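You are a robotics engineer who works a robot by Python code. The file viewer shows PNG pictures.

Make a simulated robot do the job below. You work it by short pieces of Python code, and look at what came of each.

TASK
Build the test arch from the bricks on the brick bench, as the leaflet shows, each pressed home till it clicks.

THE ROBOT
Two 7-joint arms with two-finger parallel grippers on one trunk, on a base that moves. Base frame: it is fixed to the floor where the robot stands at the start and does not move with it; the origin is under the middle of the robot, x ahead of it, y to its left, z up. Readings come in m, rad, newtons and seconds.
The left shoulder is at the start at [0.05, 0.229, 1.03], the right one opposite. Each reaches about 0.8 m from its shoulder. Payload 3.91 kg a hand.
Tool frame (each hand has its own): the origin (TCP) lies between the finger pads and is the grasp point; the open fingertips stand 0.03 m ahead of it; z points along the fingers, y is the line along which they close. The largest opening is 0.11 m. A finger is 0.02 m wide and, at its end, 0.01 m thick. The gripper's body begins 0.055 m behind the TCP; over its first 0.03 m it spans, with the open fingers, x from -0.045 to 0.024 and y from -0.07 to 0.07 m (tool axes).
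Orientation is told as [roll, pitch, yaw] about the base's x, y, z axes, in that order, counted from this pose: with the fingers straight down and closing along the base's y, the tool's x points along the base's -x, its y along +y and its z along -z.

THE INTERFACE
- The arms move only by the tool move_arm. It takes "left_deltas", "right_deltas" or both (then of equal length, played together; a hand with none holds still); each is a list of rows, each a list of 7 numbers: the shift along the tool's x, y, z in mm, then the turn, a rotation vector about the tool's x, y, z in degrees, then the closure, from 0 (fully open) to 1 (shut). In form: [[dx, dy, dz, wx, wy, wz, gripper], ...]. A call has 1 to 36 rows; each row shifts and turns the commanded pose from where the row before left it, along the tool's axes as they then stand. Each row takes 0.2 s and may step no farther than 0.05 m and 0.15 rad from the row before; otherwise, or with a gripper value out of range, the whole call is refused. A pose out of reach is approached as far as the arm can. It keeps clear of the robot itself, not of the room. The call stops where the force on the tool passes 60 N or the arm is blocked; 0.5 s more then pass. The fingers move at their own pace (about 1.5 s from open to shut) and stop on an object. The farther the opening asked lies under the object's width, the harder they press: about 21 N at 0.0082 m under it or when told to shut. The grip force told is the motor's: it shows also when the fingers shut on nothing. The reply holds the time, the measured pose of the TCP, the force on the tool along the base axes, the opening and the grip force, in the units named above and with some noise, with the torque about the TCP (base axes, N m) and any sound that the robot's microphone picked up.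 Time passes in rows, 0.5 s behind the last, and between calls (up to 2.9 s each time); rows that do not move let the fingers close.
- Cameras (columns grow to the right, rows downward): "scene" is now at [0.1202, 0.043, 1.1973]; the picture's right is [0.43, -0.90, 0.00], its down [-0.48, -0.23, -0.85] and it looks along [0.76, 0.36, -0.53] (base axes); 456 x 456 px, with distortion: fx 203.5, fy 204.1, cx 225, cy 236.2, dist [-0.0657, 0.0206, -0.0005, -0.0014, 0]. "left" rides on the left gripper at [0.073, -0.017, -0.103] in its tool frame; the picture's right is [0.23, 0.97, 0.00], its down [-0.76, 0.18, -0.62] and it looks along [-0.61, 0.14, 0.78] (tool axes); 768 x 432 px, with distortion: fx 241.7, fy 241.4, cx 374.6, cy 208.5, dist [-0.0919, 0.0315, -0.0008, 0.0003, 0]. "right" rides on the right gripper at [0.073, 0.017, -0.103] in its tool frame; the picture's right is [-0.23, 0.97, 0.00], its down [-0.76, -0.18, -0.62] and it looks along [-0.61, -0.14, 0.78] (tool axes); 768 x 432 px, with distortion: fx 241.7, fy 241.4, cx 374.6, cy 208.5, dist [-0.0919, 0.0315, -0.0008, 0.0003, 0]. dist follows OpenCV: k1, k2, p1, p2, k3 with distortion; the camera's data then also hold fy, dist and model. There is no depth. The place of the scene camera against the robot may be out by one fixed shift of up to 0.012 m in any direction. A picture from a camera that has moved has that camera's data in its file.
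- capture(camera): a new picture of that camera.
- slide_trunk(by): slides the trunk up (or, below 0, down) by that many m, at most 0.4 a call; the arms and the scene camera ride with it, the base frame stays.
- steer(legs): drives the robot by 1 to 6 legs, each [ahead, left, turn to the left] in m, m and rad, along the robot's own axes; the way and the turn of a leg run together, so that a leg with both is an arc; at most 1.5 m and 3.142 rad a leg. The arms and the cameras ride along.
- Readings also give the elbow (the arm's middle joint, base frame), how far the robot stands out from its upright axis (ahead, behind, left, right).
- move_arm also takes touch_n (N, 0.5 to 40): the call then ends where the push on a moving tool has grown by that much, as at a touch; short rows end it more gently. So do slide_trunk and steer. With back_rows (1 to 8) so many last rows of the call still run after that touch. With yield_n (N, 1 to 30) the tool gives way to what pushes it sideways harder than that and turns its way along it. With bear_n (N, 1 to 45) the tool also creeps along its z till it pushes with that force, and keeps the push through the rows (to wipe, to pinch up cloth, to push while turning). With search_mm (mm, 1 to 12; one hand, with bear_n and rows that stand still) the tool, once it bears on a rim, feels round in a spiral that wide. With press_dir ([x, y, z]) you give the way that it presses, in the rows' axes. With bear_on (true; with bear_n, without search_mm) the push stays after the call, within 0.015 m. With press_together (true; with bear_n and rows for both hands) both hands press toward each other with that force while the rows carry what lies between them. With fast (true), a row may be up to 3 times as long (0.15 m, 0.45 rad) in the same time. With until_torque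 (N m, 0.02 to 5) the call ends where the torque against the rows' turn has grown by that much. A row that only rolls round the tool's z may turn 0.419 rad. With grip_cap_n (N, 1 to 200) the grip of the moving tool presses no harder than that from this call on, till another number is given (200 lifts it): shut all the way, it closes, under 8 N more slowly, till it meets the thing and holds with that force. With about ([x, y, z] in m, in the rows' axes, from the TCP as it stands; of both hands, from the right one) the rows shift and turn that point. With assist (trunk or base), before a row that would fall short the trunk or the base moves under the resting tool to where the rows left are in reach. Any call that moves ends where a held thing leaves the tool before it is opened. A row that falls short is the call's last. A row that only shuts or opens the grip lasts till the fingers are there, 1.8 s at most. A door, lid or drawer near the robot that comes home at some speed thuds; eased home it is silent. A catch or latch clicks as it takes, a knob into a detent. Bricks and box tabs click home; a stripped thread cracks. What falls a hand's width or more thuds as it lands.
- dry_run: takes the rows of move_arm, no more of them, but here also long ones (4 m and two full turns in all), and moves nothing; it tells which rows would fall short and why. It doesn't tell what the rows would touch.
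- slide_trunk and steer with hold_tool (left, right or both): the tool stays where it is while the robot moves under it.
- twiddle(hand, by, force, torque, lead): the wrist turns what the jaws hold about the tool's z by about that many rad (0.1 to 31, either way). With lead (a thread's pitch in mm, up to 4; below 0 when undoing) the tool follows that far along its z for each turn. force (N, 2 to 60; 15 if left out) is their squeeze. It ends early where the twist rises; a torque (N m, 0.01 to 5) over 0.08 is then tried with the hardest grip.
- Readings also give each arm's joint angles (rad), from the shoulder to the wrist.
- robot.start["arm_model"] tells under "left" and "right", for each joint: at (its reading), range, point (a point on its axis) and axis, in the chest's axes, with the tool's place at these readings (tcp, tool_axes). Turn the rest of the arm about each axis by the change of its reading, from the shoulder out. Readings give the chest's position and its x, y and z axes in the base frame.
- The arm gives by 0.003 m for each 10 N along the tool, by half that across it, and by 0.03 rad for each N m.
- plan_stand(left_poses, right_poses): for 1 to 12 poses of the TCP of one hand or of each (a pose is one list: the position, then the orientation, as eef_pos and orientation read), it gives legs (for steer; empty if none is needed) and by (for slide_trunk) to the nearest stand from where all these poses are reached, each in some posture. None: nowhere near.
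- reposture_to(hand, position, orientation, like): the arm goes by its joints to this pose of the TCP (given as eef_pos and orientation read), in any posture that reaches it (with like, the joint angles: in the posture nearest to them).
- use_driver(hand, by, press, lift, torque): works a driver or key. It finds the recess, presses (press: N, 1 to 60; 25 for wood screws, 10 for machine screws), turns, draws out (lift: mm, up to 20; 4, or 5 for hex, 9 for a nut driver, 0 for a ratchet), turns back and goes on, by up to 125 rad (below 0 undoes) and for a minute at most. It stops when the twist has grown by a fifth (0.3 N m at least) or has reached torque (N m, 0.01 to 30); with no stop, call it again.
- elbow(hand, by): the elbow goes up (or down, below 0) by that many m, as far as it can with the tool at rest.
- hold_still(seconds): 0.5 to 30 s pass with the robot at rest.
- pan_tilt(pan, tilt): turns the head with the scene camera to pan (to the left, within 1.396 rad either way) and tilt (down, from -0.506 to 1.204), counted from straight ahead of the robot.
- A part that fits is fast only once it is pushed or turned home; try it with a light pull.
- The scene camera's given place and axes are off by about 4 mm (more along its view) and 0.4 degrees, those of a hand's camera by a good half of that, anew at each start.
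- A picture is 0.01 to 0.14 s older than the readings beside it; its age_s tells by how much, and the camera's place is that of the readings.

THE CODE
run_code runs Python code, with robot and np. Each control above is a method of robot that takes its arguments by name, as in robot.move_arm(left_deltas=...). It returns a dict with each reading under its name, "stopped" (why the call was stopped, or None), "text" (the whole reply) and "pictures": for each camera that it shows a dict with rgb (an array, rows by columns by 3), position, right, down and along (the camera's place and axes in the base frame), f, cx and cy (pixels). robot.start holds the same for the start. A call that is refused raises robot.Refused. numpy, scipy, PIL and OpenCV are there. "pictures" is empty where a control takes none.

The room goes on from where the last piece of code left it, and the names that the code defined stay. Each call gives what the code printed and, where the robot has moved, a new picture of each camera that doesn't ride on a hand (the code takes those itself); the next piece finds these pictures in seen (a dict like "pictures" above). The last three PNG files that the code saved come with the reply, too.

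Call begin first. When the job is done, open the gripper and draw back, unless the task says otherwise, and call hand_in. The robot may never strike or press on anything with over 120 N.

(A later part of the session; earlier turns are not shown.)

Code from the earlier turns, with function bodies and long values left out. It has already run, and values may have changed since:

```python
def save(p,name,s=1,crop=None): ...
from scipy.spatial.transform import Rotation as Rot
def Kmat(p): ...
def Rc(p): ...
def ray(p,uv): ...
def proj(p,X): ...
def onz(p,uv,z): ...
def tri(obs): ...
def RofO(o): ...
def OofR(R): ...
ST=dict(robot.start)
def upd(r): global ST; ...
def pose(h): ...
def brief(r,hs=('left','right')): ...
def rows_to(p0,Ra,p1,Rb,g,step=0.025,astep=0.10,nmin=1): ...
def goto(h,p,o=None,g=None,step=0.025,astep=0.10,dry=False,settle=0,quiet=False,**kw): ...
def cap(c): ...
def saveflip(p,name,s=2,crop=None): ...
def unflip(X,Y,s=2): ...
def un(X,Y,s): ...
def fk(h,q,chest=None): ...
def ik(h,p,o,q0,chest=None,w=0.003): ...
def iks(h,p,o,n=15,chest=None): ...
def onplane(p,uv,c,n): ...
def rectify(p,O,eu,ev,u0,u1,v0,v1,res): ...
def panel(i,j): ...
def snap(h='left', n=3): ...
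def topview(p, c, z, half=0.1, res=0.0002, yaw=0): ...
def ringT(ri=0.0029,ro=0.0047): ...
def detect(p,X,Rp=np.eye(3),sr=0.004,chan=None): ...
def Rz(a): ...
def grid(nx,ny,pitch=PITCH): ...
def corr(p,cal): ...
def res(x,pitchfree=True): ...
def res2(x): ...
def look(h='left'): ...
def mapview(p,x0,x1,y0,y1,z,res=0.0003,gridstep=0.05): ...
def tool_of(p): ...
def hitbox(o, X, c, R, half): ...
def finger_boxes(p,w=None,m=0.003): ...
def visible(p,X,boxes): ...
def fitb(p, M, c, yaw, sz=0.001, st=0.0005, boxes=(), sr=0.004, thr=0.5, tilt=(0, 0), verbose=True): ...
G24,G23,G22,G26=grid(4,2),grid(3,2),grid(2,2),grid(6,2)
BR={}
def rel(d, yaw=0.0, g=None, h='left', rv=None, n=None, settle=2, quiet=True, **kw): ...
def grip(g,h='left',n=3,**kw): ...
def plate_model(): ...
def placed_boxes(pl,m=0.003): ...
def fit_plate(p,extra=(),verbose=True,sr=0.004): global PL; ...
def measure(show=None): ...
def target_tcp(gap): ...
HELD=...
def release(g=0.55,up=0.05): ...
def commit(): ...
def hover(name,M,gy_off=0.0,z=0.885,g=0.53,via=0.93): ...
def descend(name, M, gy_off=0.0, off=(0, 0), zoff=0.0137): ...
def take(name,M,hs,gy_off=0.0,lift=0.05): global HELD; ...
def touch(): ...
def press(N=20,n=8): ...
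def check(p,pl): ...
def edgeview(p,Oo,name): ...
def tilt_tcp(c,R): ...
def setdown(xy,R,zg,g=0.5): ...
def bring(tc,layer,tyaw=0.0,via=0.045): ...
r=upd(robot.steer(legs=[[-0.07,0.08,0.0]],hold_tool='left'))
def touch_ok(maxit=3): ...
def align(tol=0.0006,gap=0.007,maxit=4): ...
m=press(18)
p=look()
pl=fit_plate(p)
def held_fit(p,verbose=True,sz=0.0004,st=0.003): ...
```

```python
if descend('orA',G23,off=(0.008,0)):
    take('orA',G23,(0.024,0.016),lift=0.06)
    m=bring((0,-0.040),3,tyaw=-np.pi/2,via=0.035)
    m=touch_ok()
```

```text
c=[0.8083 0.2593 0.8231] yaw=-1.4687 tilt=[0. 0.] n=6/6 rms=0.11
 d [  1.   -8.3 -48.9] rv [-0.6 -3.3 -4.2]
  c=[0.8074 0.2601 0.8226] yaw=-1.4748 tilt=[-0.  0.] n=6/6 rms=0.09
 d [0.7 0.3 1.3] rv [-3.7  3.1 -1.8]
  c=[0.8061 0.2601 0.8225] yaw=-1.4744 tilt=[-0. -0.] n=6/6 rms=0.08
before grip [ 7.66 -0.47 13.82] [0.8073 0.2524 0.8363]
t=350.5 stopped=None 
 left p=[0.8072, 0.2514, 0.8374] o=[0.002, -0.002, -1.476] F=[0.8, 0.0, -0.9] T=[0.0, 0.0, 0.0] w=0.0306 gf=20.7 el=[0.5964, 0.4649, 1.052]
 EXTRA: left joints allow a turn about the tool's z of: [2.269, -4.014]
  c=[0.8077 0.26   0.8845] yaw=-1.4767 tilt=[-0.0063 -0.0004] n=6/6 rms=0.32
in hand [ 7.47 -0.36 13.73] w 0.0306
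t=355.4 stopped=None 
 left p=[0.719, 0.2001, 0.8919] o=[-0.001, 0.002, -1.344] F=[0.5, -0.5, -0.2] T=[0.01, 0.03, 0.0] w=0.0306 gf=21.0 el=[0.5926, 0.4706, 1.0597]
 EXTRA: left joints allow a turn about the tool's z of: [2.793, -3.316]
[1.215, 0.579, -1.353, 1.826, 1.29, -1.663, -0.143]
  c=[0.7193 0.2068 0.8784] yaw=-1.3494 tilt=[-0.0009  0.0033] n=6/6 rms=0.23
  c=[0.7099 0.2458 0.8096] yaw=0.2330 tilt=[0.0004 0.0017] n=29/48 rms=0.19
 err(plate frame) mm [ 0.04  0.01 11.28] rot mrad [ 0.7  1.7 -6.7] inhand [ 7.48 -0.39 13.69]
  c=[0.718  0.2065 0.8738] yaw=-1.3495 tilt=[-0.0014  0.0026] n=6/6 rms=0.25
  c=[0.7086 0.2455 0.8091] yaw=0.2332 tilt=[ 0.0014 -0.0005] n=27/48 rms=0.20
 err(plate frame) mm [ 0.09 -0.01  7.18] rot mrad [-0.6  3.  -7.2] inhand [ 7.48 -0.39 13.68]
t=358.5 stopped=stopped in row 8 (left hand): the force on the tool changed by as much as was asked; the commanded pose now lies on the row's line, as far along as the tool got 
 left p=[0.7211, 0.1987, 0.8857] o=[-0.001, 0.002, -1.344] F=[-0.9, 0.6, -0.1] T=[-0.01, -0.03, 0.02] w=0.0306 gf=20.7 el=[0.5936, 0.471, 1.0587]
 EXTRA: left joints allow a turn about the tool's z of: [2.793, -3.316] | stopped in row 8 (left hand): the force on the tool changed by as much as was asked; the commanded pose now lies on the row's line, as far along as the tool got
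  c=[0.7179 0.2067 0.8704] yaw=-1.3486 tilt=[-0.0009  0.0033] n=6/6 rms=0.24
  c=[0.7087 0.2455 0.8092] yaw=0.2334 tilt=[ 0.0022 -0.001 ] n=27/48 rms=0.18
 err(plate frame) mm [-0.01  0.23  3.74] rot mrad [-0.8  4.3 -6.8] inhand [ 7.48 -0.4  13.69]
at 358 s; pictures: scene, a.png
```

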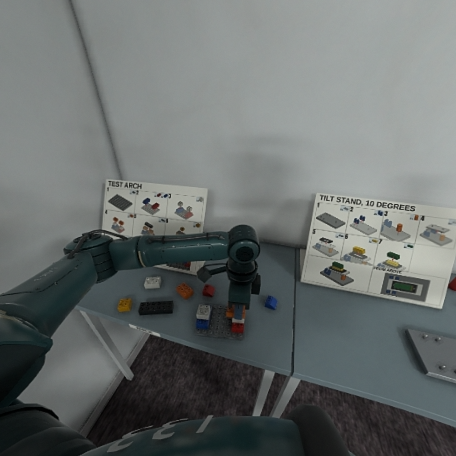

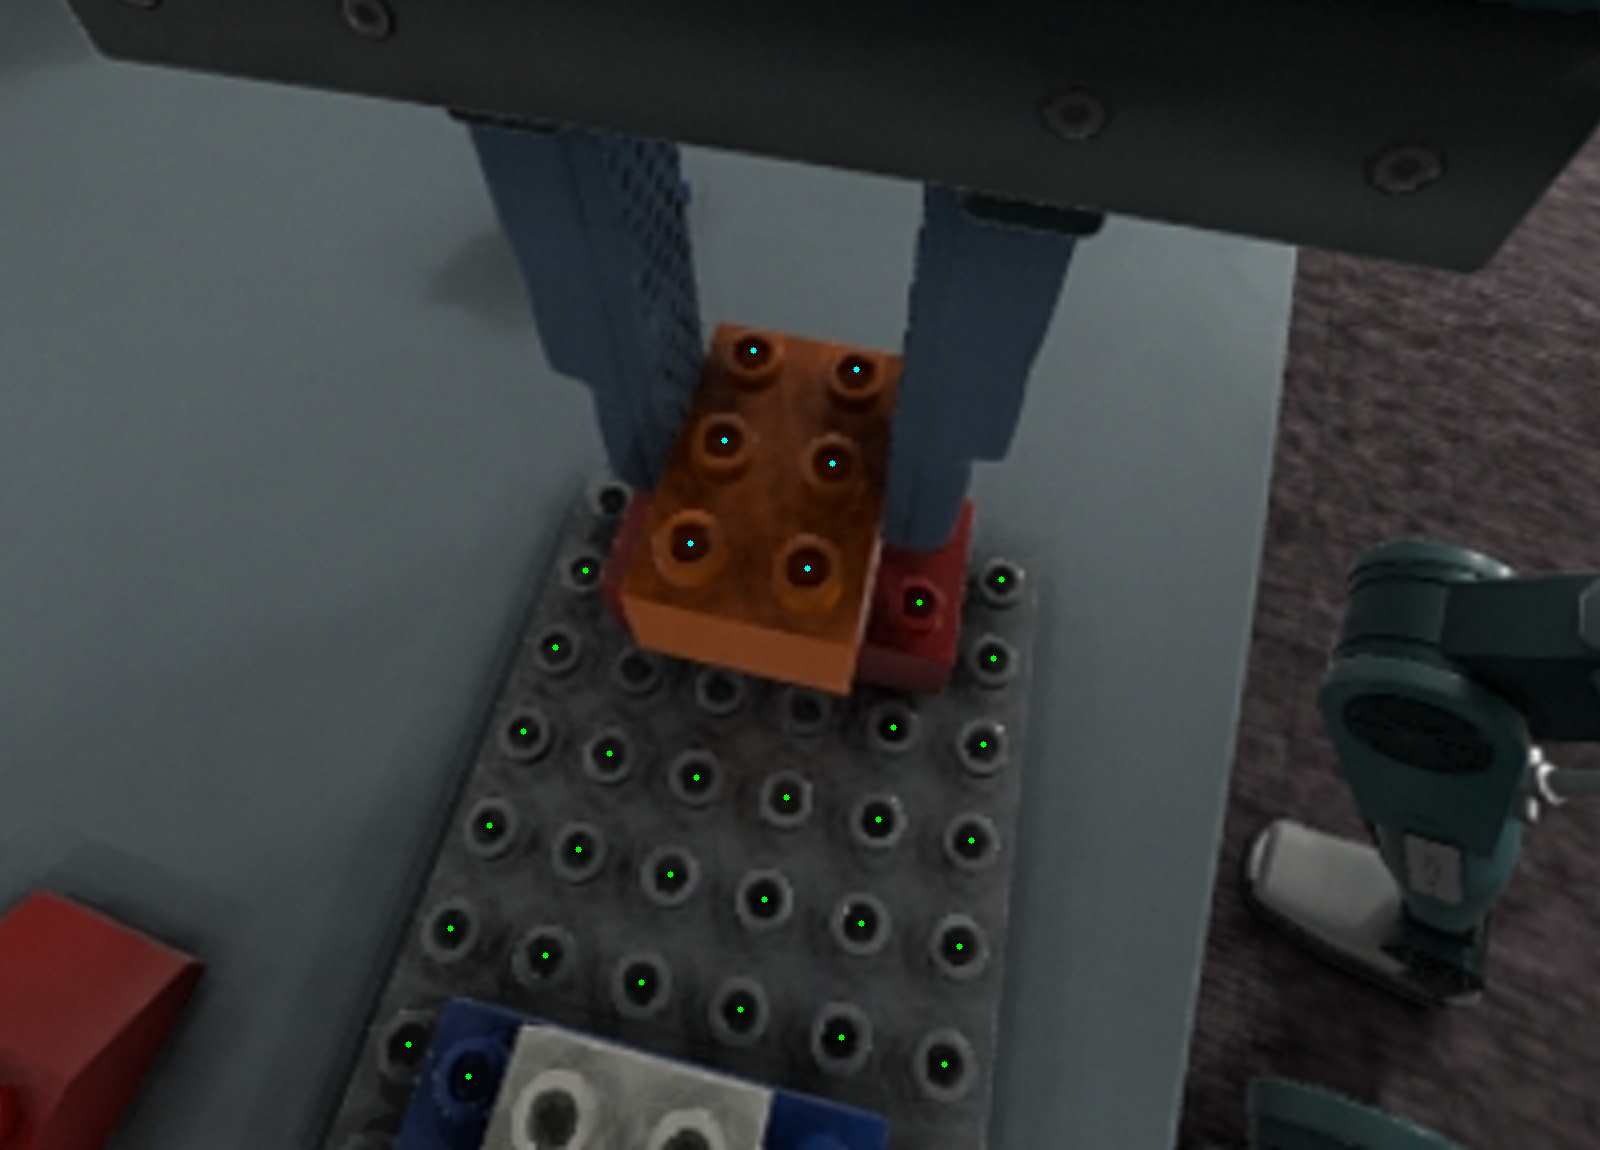

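```python
PL=m['pl'];m=press(17)
```

```text
t=360.2 stopped=None 
 left p=[0.7198, 0.1992, 0.8804] o=[0.002, -0.001, -1.344] F=[-2.1, 3.0, 16.8] T=[0.04, 0.08, -0.02] w=0.0306 gf=20.8 el=[0.5925, 0.469, 1.0564]
 EXTRA: left joints allow a turn about the tool's z of: [2.793, -3.316] | heard: click
  c=[0.7183 0.2046 0.8674] yaw=-1.3491 tilt=[-0.0011 -0.0024] n=6/6 rms=0.24
  c=[0.7094 0.2434 0.8094] yaw=0.2330 tilt=[ 0.003  -0.0009] n=27/48 rms=0.17
 err(plate frame) mm [-0.13  0.29  0.55] rot mrad [-1.8 -1.4 -6.5] inhand [ 7.5  -0.43 13.66]
at 360 s; pictures: scene, a.png
```

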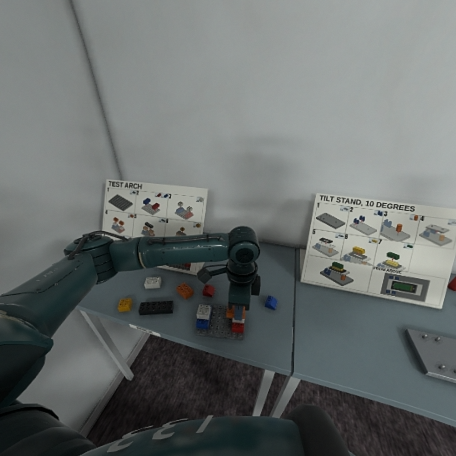

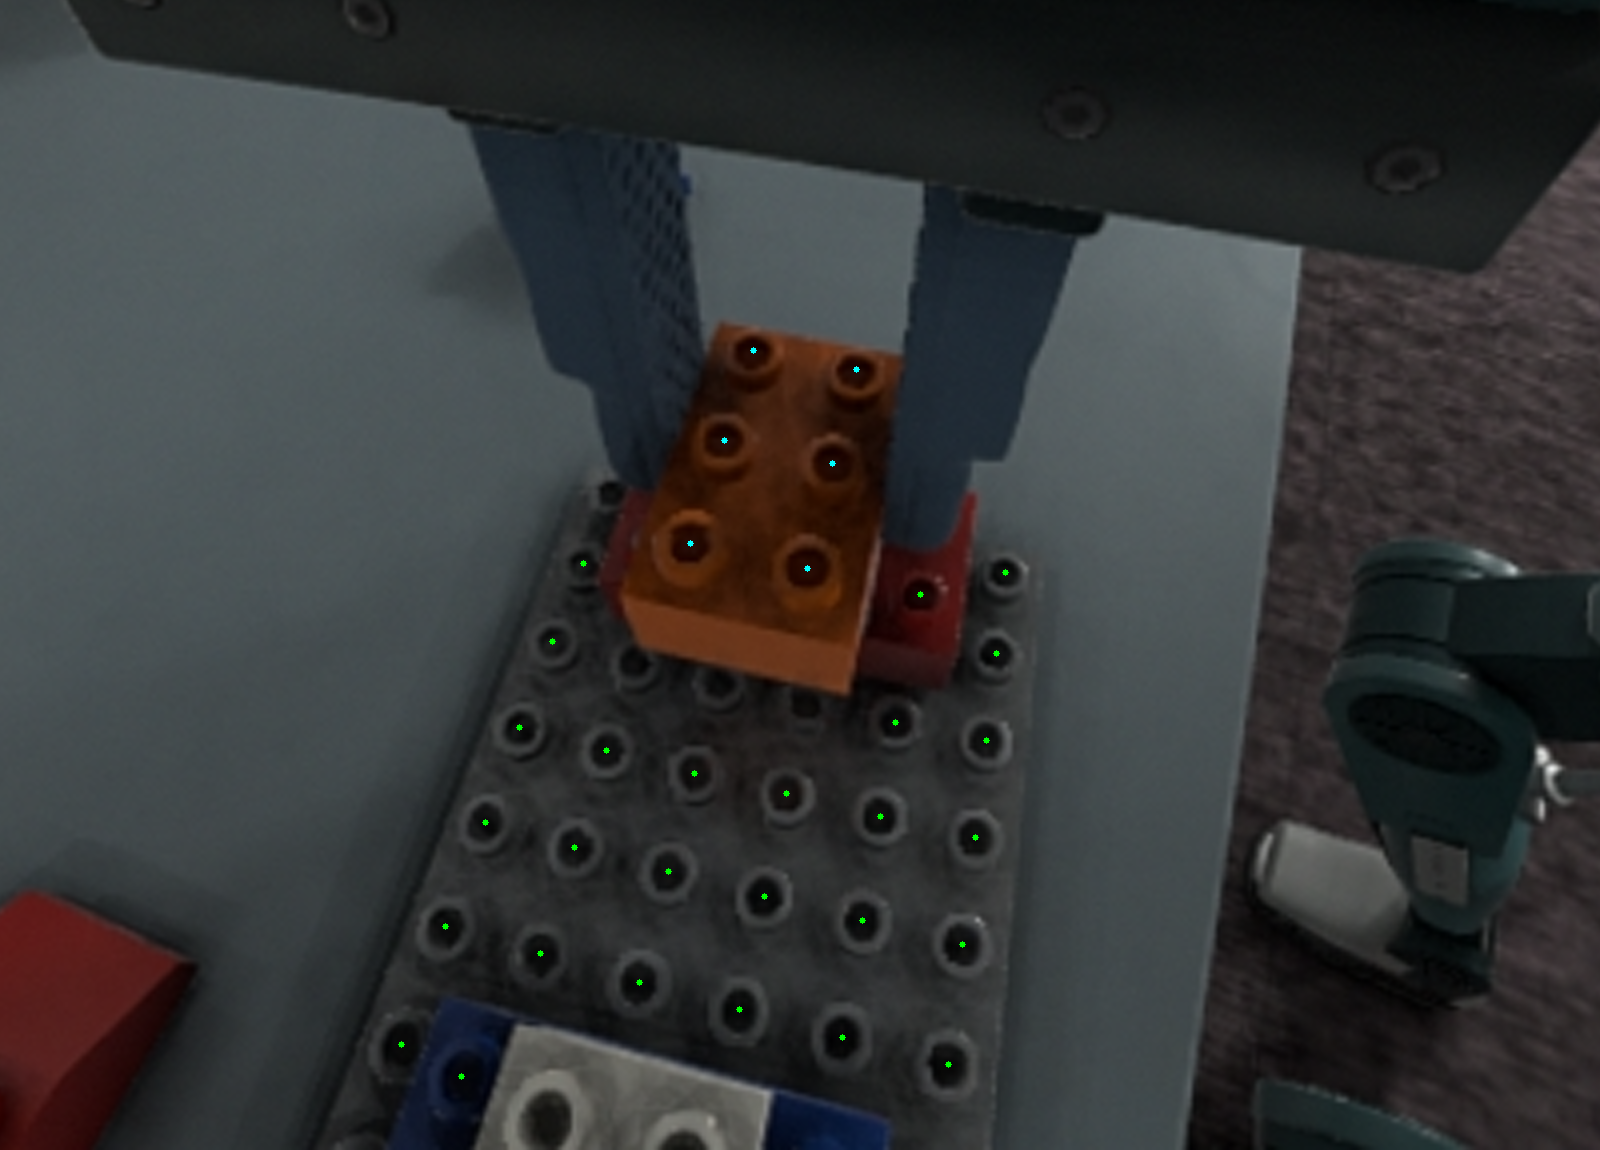

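```python
PL=m['pl'];release();commit()
p=look();pl=fit_plate(p);PL=pl;check(p,pl)
hover('orB',G23,via=0.93)
if descend('orB',G23,off=(-0.008,0)):
    take('orB',G23,(0.024,0.016),lift=0.06)
```

```text
F [-2.55  2.16 16.55]
t=361.4 stopped=None 
 left p=[0.7207, 0.1995, 0.881] o=[0.0, 0.001, -1.344] F=[-1.0, 1.7, 9.3] T=[0.02, 0.04, -0.03] w=0.0306 gf=21.1 el=[0.5899, 0.4702, 1.0518]
 EXTRA: left joints allow a turn about the tool's z of: [2.793, -3.316]
t=363.0 stopped=None 
 left p=[0.7207, 0.1995, 0.8812] o=[-0.002, 0.002, -1.344] F=[0.6, -1.8, -0.2] T=[-0.01, -0.02, -0.02] w=0.0497 gf=0.0 el=[0.5927, 0.473, 1.0569]
 EXTRA: left joints allow a turn about the tool's z of: [2.793, -3.316]
  c=[0.7091 0.2446 0.8092] yaw=0.2335 tilt=[0.0031 0.0029] n=36/50 rms=0.18
red n 2 height err mm -0.03 rms px 0.13
blue n 1 height err mm -0.66 rms px 0.06
w1 n 1 height err mm -0.65 rms px 0.13
orA n 6 height err mm 0.16 rms px 0.15
t=368.8 stopped=None 
 left p=[0.7648, 0.3887, 0.8842] o=[-0.001, 0.001, -1.978] F=[0.0, 0.1, 0.8] T=[0.05, 0.03, -0.02] w=0.0517 gf=0.1 el=[0.5211, 0.5637, 1.0817]
 EXTRA: left joints allow a turn about the tool's z of: [1.571, -4.363]
  c=[0.7638 0.3919 0.8232] yaw=-1.9809 tilt=[-0. -0.] n=6/6 rms=0.05
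tool [0.7657 0.389  0.885 ] [-0.0028  0.0018 -1.9784]
  c=[0.7638 0.3919 0.8232] yaw=-1.9805 tilt=[-0. -0.] n=6/6 rms=0.05
 d [  1.3  10.2 -48.1] rv [-2.8 -1.9 -2.2]
  c=[0.7641 0.3924 0.8214] yaw=-1.9777 tilt=[ 0. -0.] n=6/6 rms=0.09
 d [-0.  -1.   0.4] rv [-3.2  0.1 -0.3]
  c=[0.7628 0.3907 0.8233] yaw=-1.9782 tilt=[-0. -0.] n=6/6 rms=0.09
before grip [-8.7  -0.17 14.93] [0.7665 0.3986 0.8382]
t=373.4 stopped=None 
 left p=[0.767, 0.4003, 0.8365] o=[-0.001, 0.001, -1.978] F=[0.5, 0.0, 1.0] T=[0.0, 0.02, 0.03] w=0.0304 gf=20.7 el=[0.515, 0.5612, 1.0707]
 EXTRA: left joints allow a turn about the tool's z of: [1.571, -4.363]
  c=[0.7623 0.3915 0.8806] yaw=-1.9764 tilt=[0.002  0.0027] n=6/6 rms=0.20
in hand [-8.56 -0.25 14.96] w 0.0304
at 375 s; pictures: scene, a.png
```

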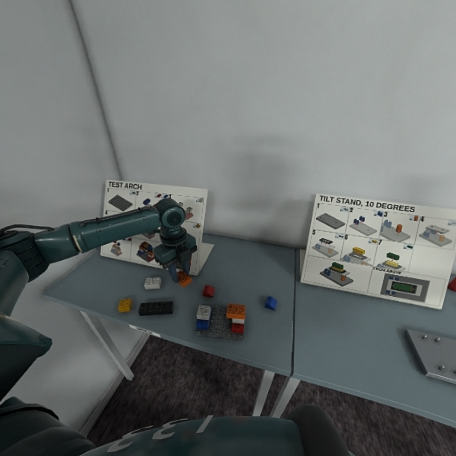

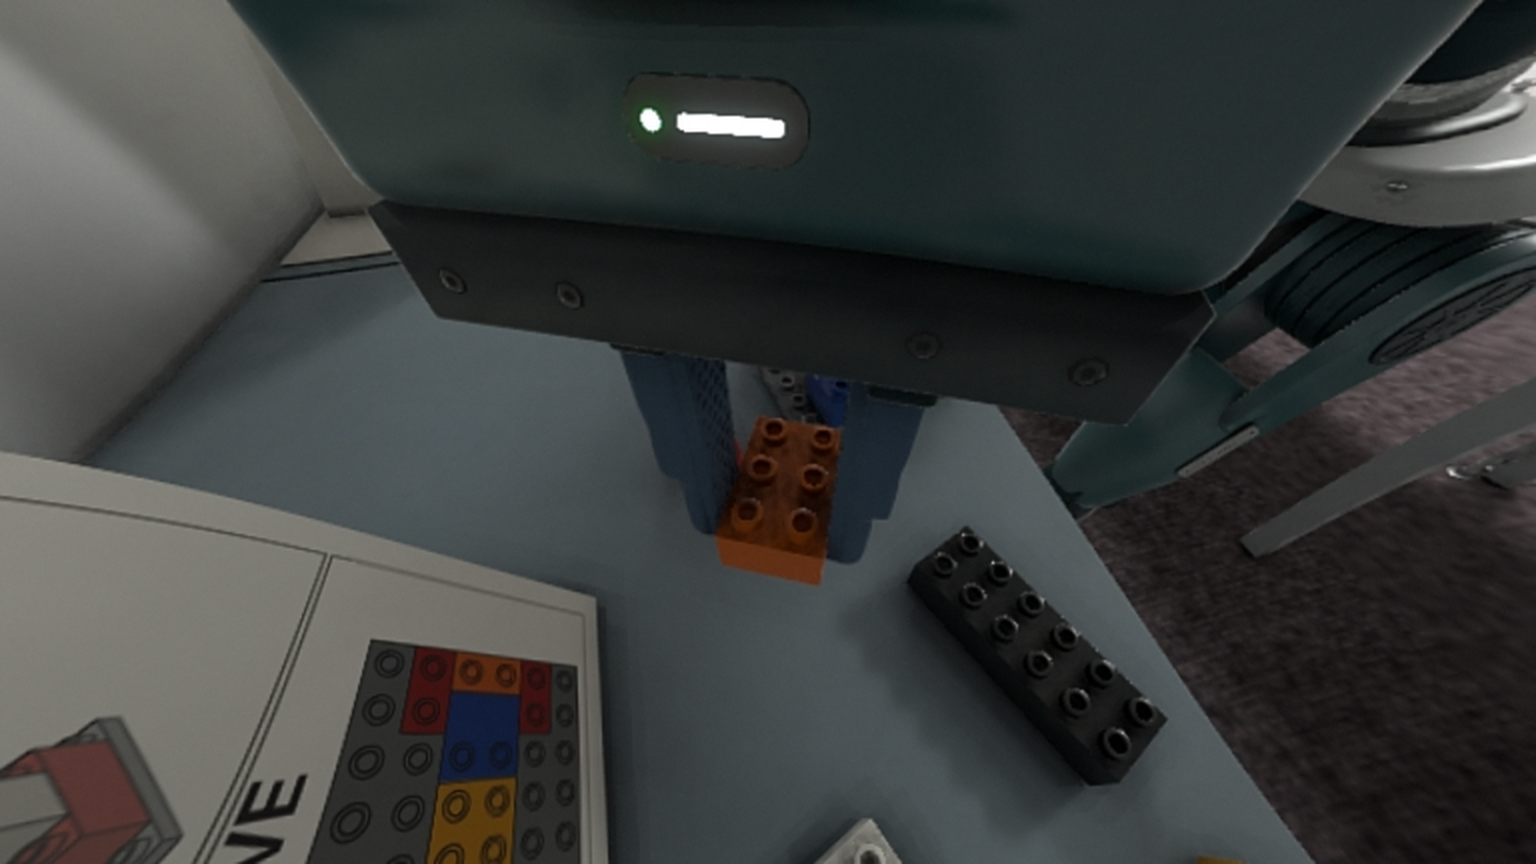

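```python
m=bring((0,0.040),3,tyaw=-np.pi/2,via=0.04)
```

```text
t=378.8 stopped=None 
 left p=[0.6977, 0.2898, 0.8951] o=[-0.003, -0.001, -1.337] F=[0.8, -0.4, 0.1] T=[0.0, 0.02, 0.01] w=0.0304 gf=21.3 el=[0.5379, 0.5449, 1.0724]
 EXTRA: left joints allow a turn about the tool's z of: [2.618, -3.316]
[1.169, 0.878, -1.307, 1.991, 1.323, -1.627, -0.265]
  c=[0.6985 0.2827 0.8806] yaw=-1.3346 tilt=[-0.0053  0.0015] n=6/6 rms=0.33
  c=[0.7083 0.2466 0.8105] yaw=0.2344 tilt=[0.001  0.0018] n=8/50 rms=0.16
 err(plate frame) mm [-1.36 -2.56 12.41] rot mrad [-4.4  0.6  0.5] inhand [-8.44 -0.35 14.78]
  c=[0.7008 0.2844 0.874 ] yaw=-1.3368 tilt=[-0.0052  0.0016] n=6/6 rms=0.32
  c=[0.7091 0.2451 0.8089] yaw=0.2340 tilt=[-0.0005  0.0001] n=4/50 rms=0.04
 err(plate frame) mm [0.92 0.17 7.53] rot mrad [-2.8  2.3 -1.3] inhand [-8.46 -0.35 14.79]
  c=[0.6995 0.2846 0.8756] yaw=-1.3349 tilt=[-0.0042  0.0026] n=6/6 rms=0.32
  c=[0.7089 0.2457 0.8103] yaw=0.2371 tilt=[ 0.0004 -0.0003] n=4/50 rms=0.04
 err(plate frame) mm [0.02 0.   7.66] rot mrad [-2.7  3.7 -2.2] inhand [-8.46 -0.35 14.8 ]
at 381 s; pictures: scene, a.png
```

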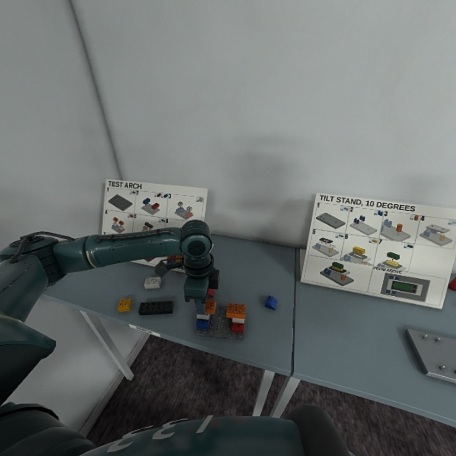

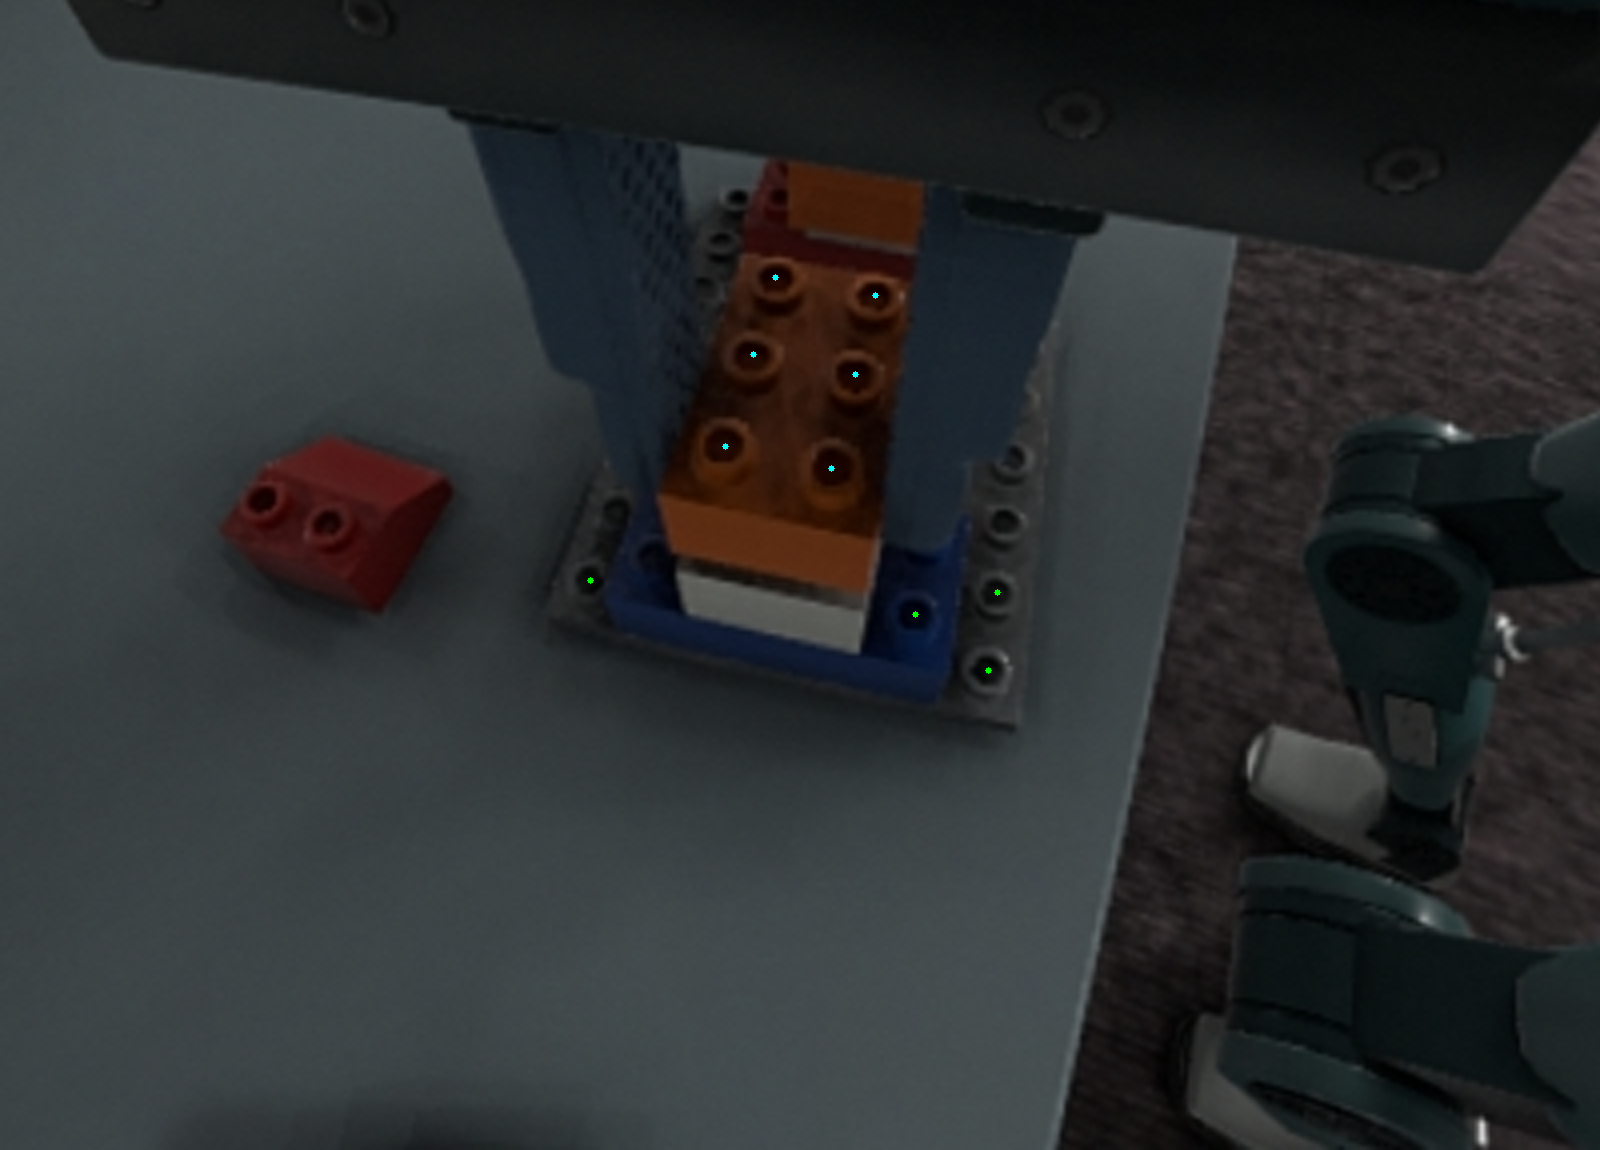

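```python
m=touch_ok()
if m['e'][2]<0.0048 and np.hypot(*m['e'][:2])<0.001:
    m=press(17)
```

```text
t=383.0 stopped=stopped in row 9 (left hand): the force on the tool changed by as much as was asked; the commanded pose now lies on the row's line, as far along as the tool got 
 left p=[0.6975, 0.2933, 0.8877] o=[-0.001, -0.001, -1.337] F=[-0.5, -1.2, -0.1] T=[-0.03, -0.03, 0.01] w=0.0304 gf=21.0 el=[0.5356, 0.5461, 1.0706]
 EXTRA: left joints allow a turn about the tool's z of: [2.618, -3.316] | stopped in row 9 (left hand): the force on the tool changed by as much as was asked; the commanded pose now lies on the row's line, as far along as the tool got
  c=[0.7    0.2845 0.8692] yaw=-1.3348 tilt=[-0.0053  0.0026] n=6/6 rms=0.31
  c=[0.7092 0.2456 0.8083] yaw=0.2367 tilt=[ 0.0001 -0.0013] n=4/50 rms=0.07
 err(plate frame) mm [ 0.12 -0.1   3.35] rot mrad [-3.5  4.7 -1.3] inhand [-8.47 -0.35 14.81]
t=384.7 stopped=None 
 left p=[0.6988, 0.293, 0.8816] o=[0.0, -0.001, -1.337] F=[-3.4, 2.4, 16.8] T=[0.06, 0.16, 0.0] w=0.0304 gf=21.1 el=[0.5346, 0.5476, 1.0686]
 EXTRA: left joints allow a turn about the tool's z of: [2.618, -3.491] | heard: click
  c=[0.6978 0.2838 0.8674] yaw=-1.3341 tilt=[-0.0018 -0.0019] n=6/6 rms=0.31
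  c=[0.7073 0.2451 0.809 ] yaw=0.2425 tilt=[-0.0001 -0.0004] n=3/50 rms=0.05
 err(plate frame) mm [ 0.05 -0.17  0.75] rot mrad [-0.2 -0.8 -7.4] inhand [-8.5  -0.38 14.81]
at 385 s; pictures: scene, a.png
```

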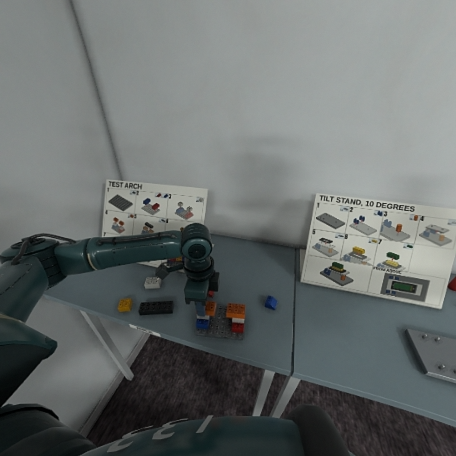

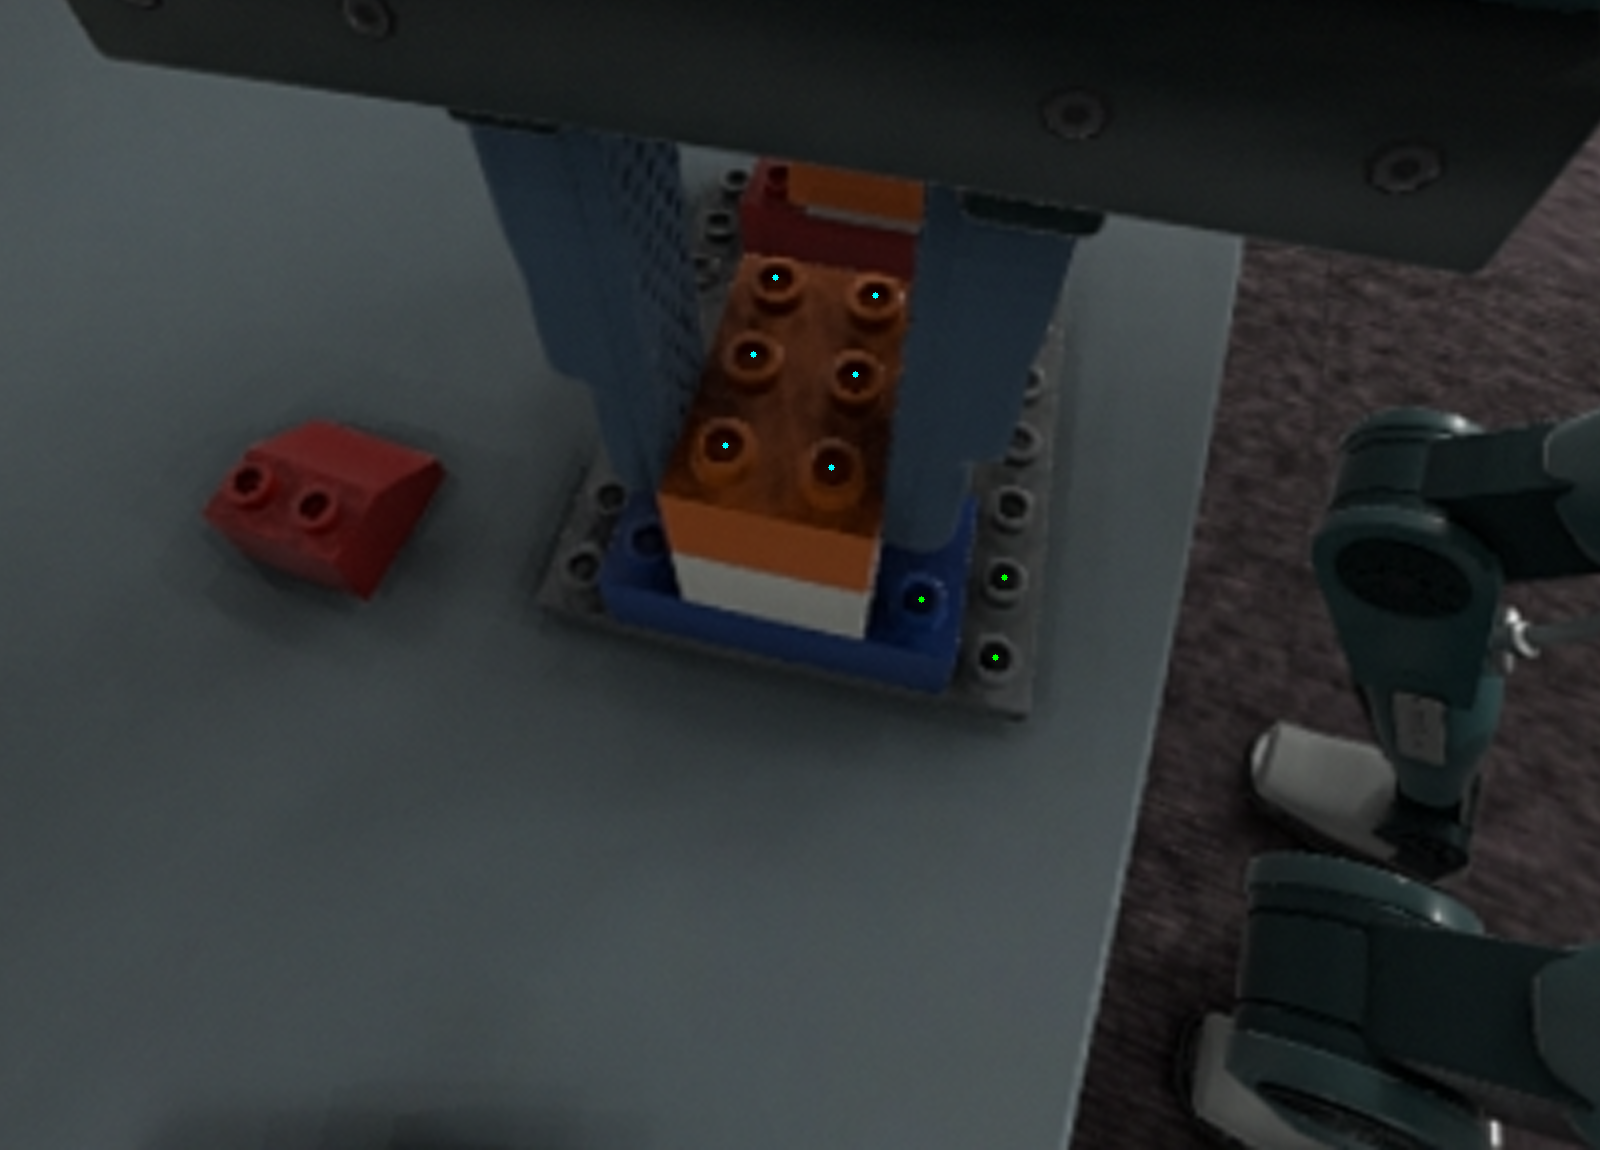

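```python
release();commit()
goto('left',[0.70,0.243,0.95],[0,0,0.235],g=0.0,settle=3,quiet=True,astep=0.14)
p=look();pl=fit_plate(p);PL=pl;check(p,pl);saveflip(p,'b.png',2)
hover('black',G26,via=0.945)
if descend('black',G26):
    take('black',G26,(0.048,0.016),lift=0.06)
```

```text
F [-3.02  1.72 16.58]
t=385.9 stopped=None 
 left p=[0.6992, 0.293, 0.8816] o=[0.0, -0.001, -1.337] F=[-0.9, 0.6, 7.9] T=[0.02, 0.04, 0.03] w=0.0304 gf=21.3 el=[0.5346, 0.5476, 1.0686]
 EXTRA: left joints allow a turn about the tool's z of: [2.618, -3.491]
t=387.5 stopped=None 
 left p=[0.6993, 0.2931, 0.8819] o=[-0.001, -0.001, -1.337] F=[-0.1, 0.0, 0.2] T=[0.03, -0.02, 0.02] w=0.0493 gf=0.0 el=[0.5346, 0.5476, 1.0686]
 EXTRA: left joints allow a turn about the tool's z of: [2.618, -3.491]
  c=[0.7096 0.2447 0.8102] yaw=0.2355 tilt=[-0.002   0.0037] n=36/52 rms=0.21
red n 2 height err mm -0.77 rms px 0.11
blue n 2 height err mm -1.02 rms px 0.17
orA n 6 height err mm 0.28 rms px 0.17
orB n 6 height err mm 0.05 rms px 0.10
t=397.3 stopped=None 
 left p=[0.6776, 0.4374, 0.8852] o=[-0.002, 0.005, -1.136] F=[0.0, 0.2, -0.3] T=[0.01, -0.04, 0.01] w=0.0516 gf=0.2 el=[0.4344, 0.608, 1.1038]
 EXTRA: left joints allow a turn about the tool's z of: [2.443, -3.316]
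  c=[0.6762 0.4362 0.8222] yaw=-1.1347 tilt=[0. 0.] n=12/12 rms=0.14
tool [0.6776 0.4347 0.8843] [-0.0022  0.0033 -1.1347]
  c=[0.6762 0.4362 0.8221] yaw=-1.1346 tilt=[0. 0.] n=12/12 rms=0.14
 d [ -1.4   1.5 -48.5] rv [-2.1 -3.4  0.1]
  c=[0.6763 0.4382 0.8216] yaw=-1.1352 tilt=[0.0001 0.    ] n=10/12 rms=0.17
 d [ 0.   0.2 -0.4] rv [-5.9 -2.6 -0.3]
  c=[0.6763 0.4382 0.8216] yaw=-1.1351 tilt=[0.0001 0.    ] n=10/12 rms=0.18
before grip [ 0.06  0.08 14.07] [0.6762 0.438  0.8356]
t=401.1 stopped=None 
 left p=[0.6763, 0.4384, 0.8363] o=[0.0, 0.005, -1.136] F=[-0.7, 0.6, 0.3] T=[0.01, -0.01, 0.02] w=0.0306 gf=21.3 el=[0.4373, 0.6067, 1.0963]
 EXTRA: left joints allow a turn about the tool's z of: [2.443, -3.491]
  c=[0.6764 0.4373 0.8835] yaw=-1.1367 tilt=[0.0029 0.0017] n=12/12 rms=0.22
in hand [ 0.27 -0.45 13.69] w 0.0306
at 403 s; pictures: scene, b.png, a.png
```

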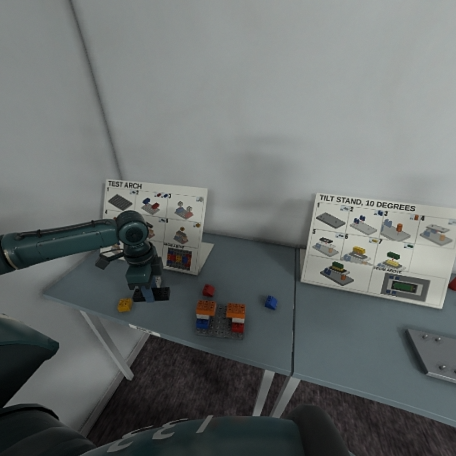

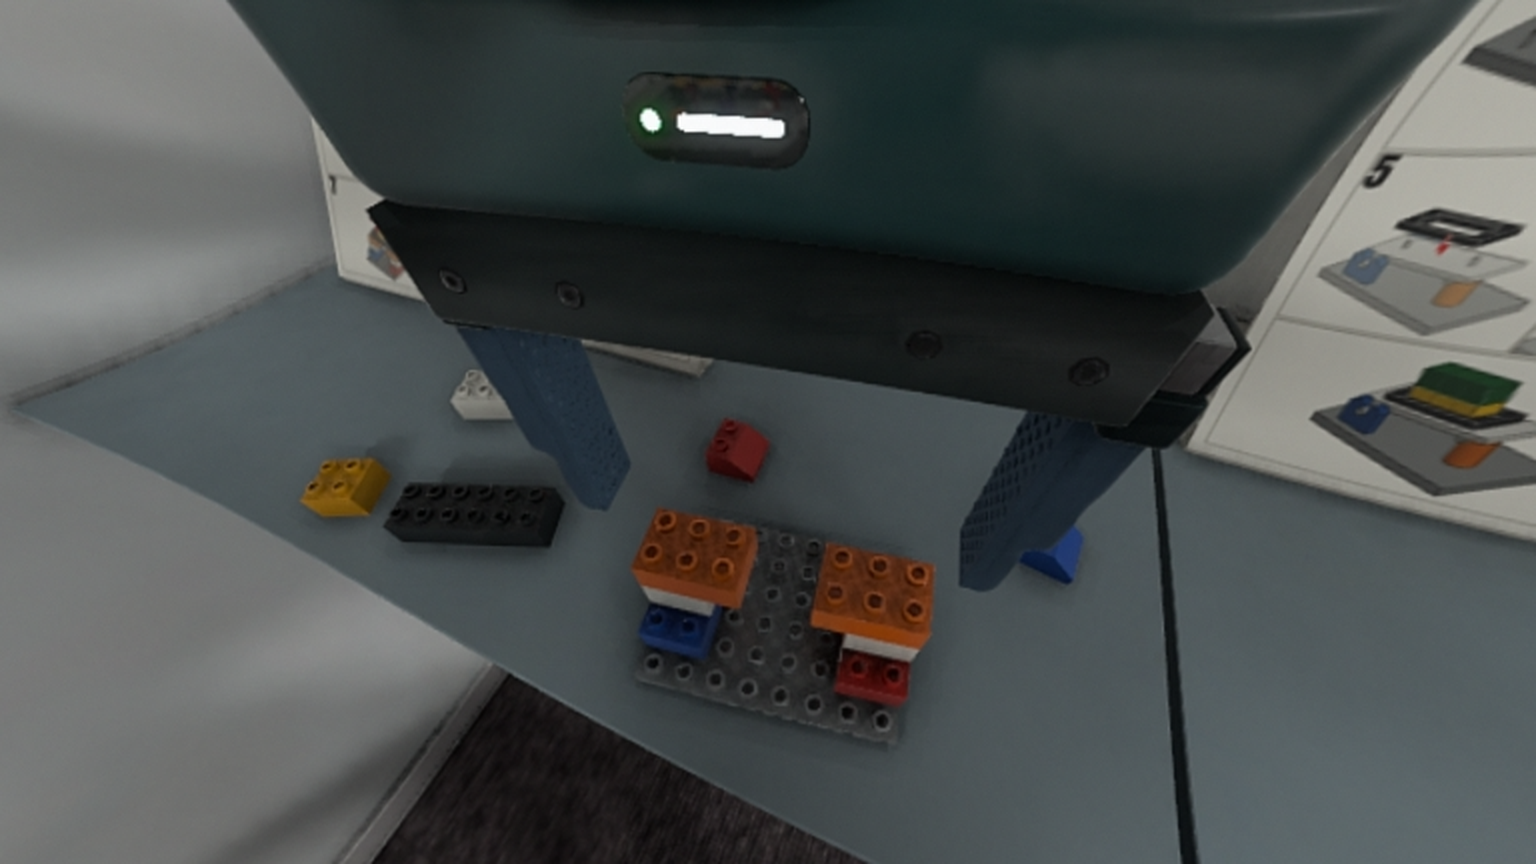

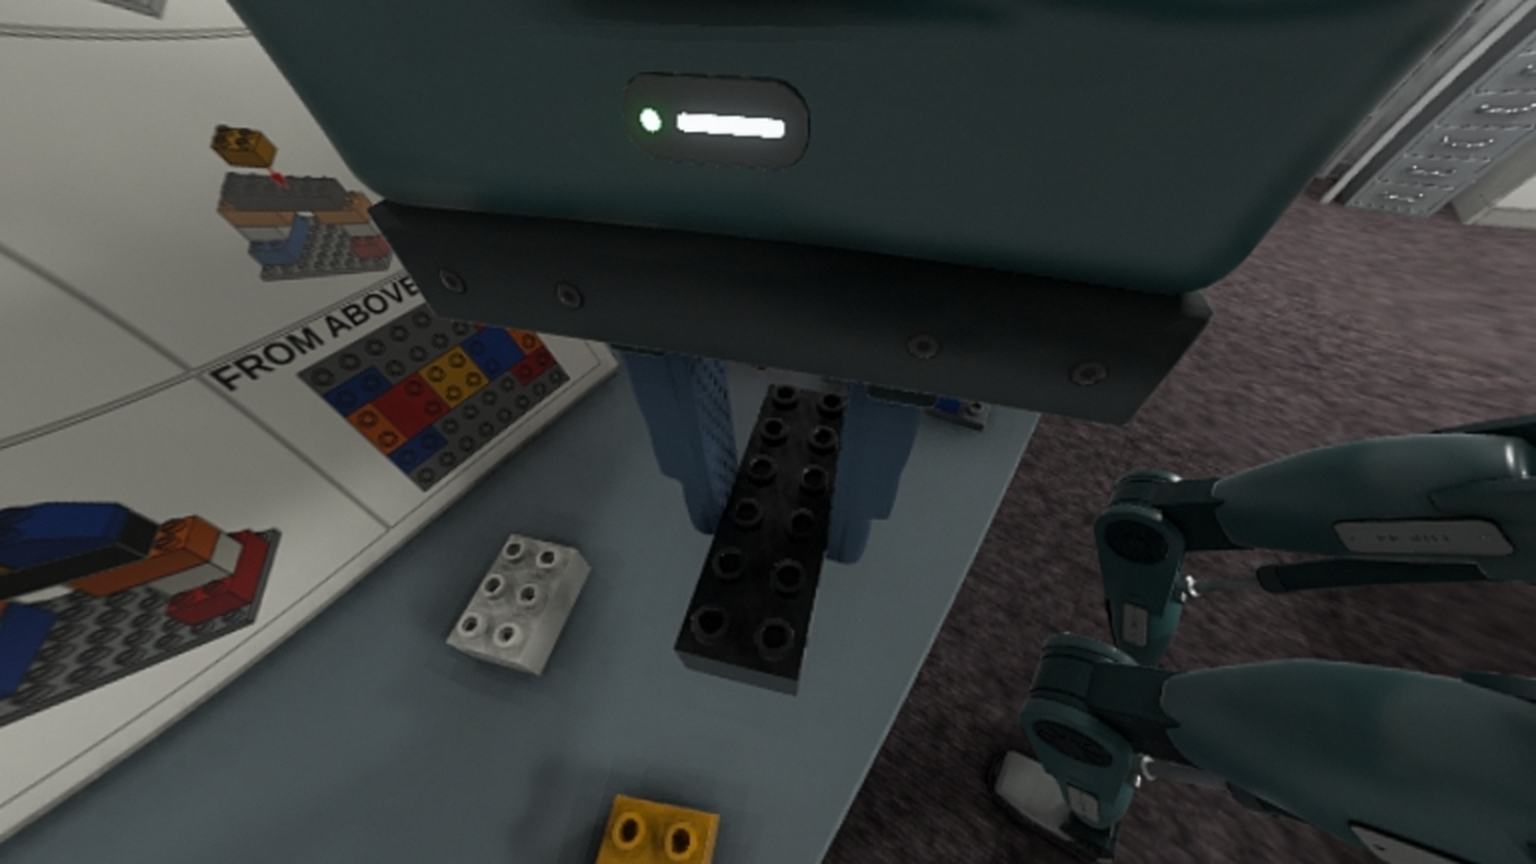

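```python
m=bring((0,0.0),4,tyaw=-np.pi/2,via=0.035)
m=touch_ok()
```

```text
t=407.1 stopped=None 
 left p=[0.7104, 0.2449, 0.9114] o=[0.0, 0.002, -1.333] F=[-0.4, 0.1, -0.3] T=[0.0, 0.01, -0.02] w=0.0306 gf=21.3 el=[0.5705, 0.5123, 1.0728]
 EXTRA: left joints allow a turn about the tool's z of: [2.793, -3.316]
[1.236, 0.728, -1.321, 1.923, 1.344, -1.679, -0.18]
  c=[0.7099 0.2449 0.8974] yaw=-1.3374 tilt=[0.0012 0.0023] n=12/12 rms=0.19
  c=[0.7086 0.2453 0.8097] yaw=0.2323 tilt=[-0.0003  0.0013] n=13/52 rms=0.13
 err(plate frame) mm [ 1.   -0.55 10.9 ] rot mrad [3.2 2.  5.1] inhand [ 0.27 -0.39 13.63]
  c=[0.7091 0.2457 0.8938] yaw=-1.3371 tilt=[0.003  0.0007] n=11/12 rms=0.19
  c=[0.7091 0.2458 0.81  ] yaw=0.2339 tilt=[-0.0027  0.003 ] n=15/52 rms=0.13
 err(plate frame) mm [-0.27 -0.14  7.03] rot mrad [ 6.3 -1.   3.4] inhand [ 0.24 -0.37 13.71]
t=410.2 stopped=stopped in row 9 (left hand): the force on the tool changed by as much as was asked; the commanded pose now lies on the row's line, as far along as the tool got 
 left p=[0.71, 0.2449, 0.9031] o=[0.0, 0.002, -1.333] F=[-0.1, 0.5, 0.0] T=[0.03, -0.01, 0.03] w=0.0306 gf=21.3 el=[0.5713, 0.5075, 1.0719]
 EXTRA: left joints allow a turn about the tool's z of: [2.793, -3.316] | stopped in row 9 (left hand): the force on the tool changed by as much as was asked; the commanded pose now lies on the row's line, as far along as the tool got
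  c=[0.7091 0.2459 0.8894] yaw=-1.3372 tilt=[ 0.0005 -0.0006] n=12/12 rms=0.19
  c=[0.7092 0.2457 0.8083] yaw=0.2354 tilt=[-0.0037  0.0017] n=14/52 rms=0.12
 err(plate frame) mm [-0.22  0.07  4.27] rot mrad [ 5.8 -1.3  2. ] inhand [ 0.25 -0.39 13.64]
at 410 s; pictures: scene, a.png
```

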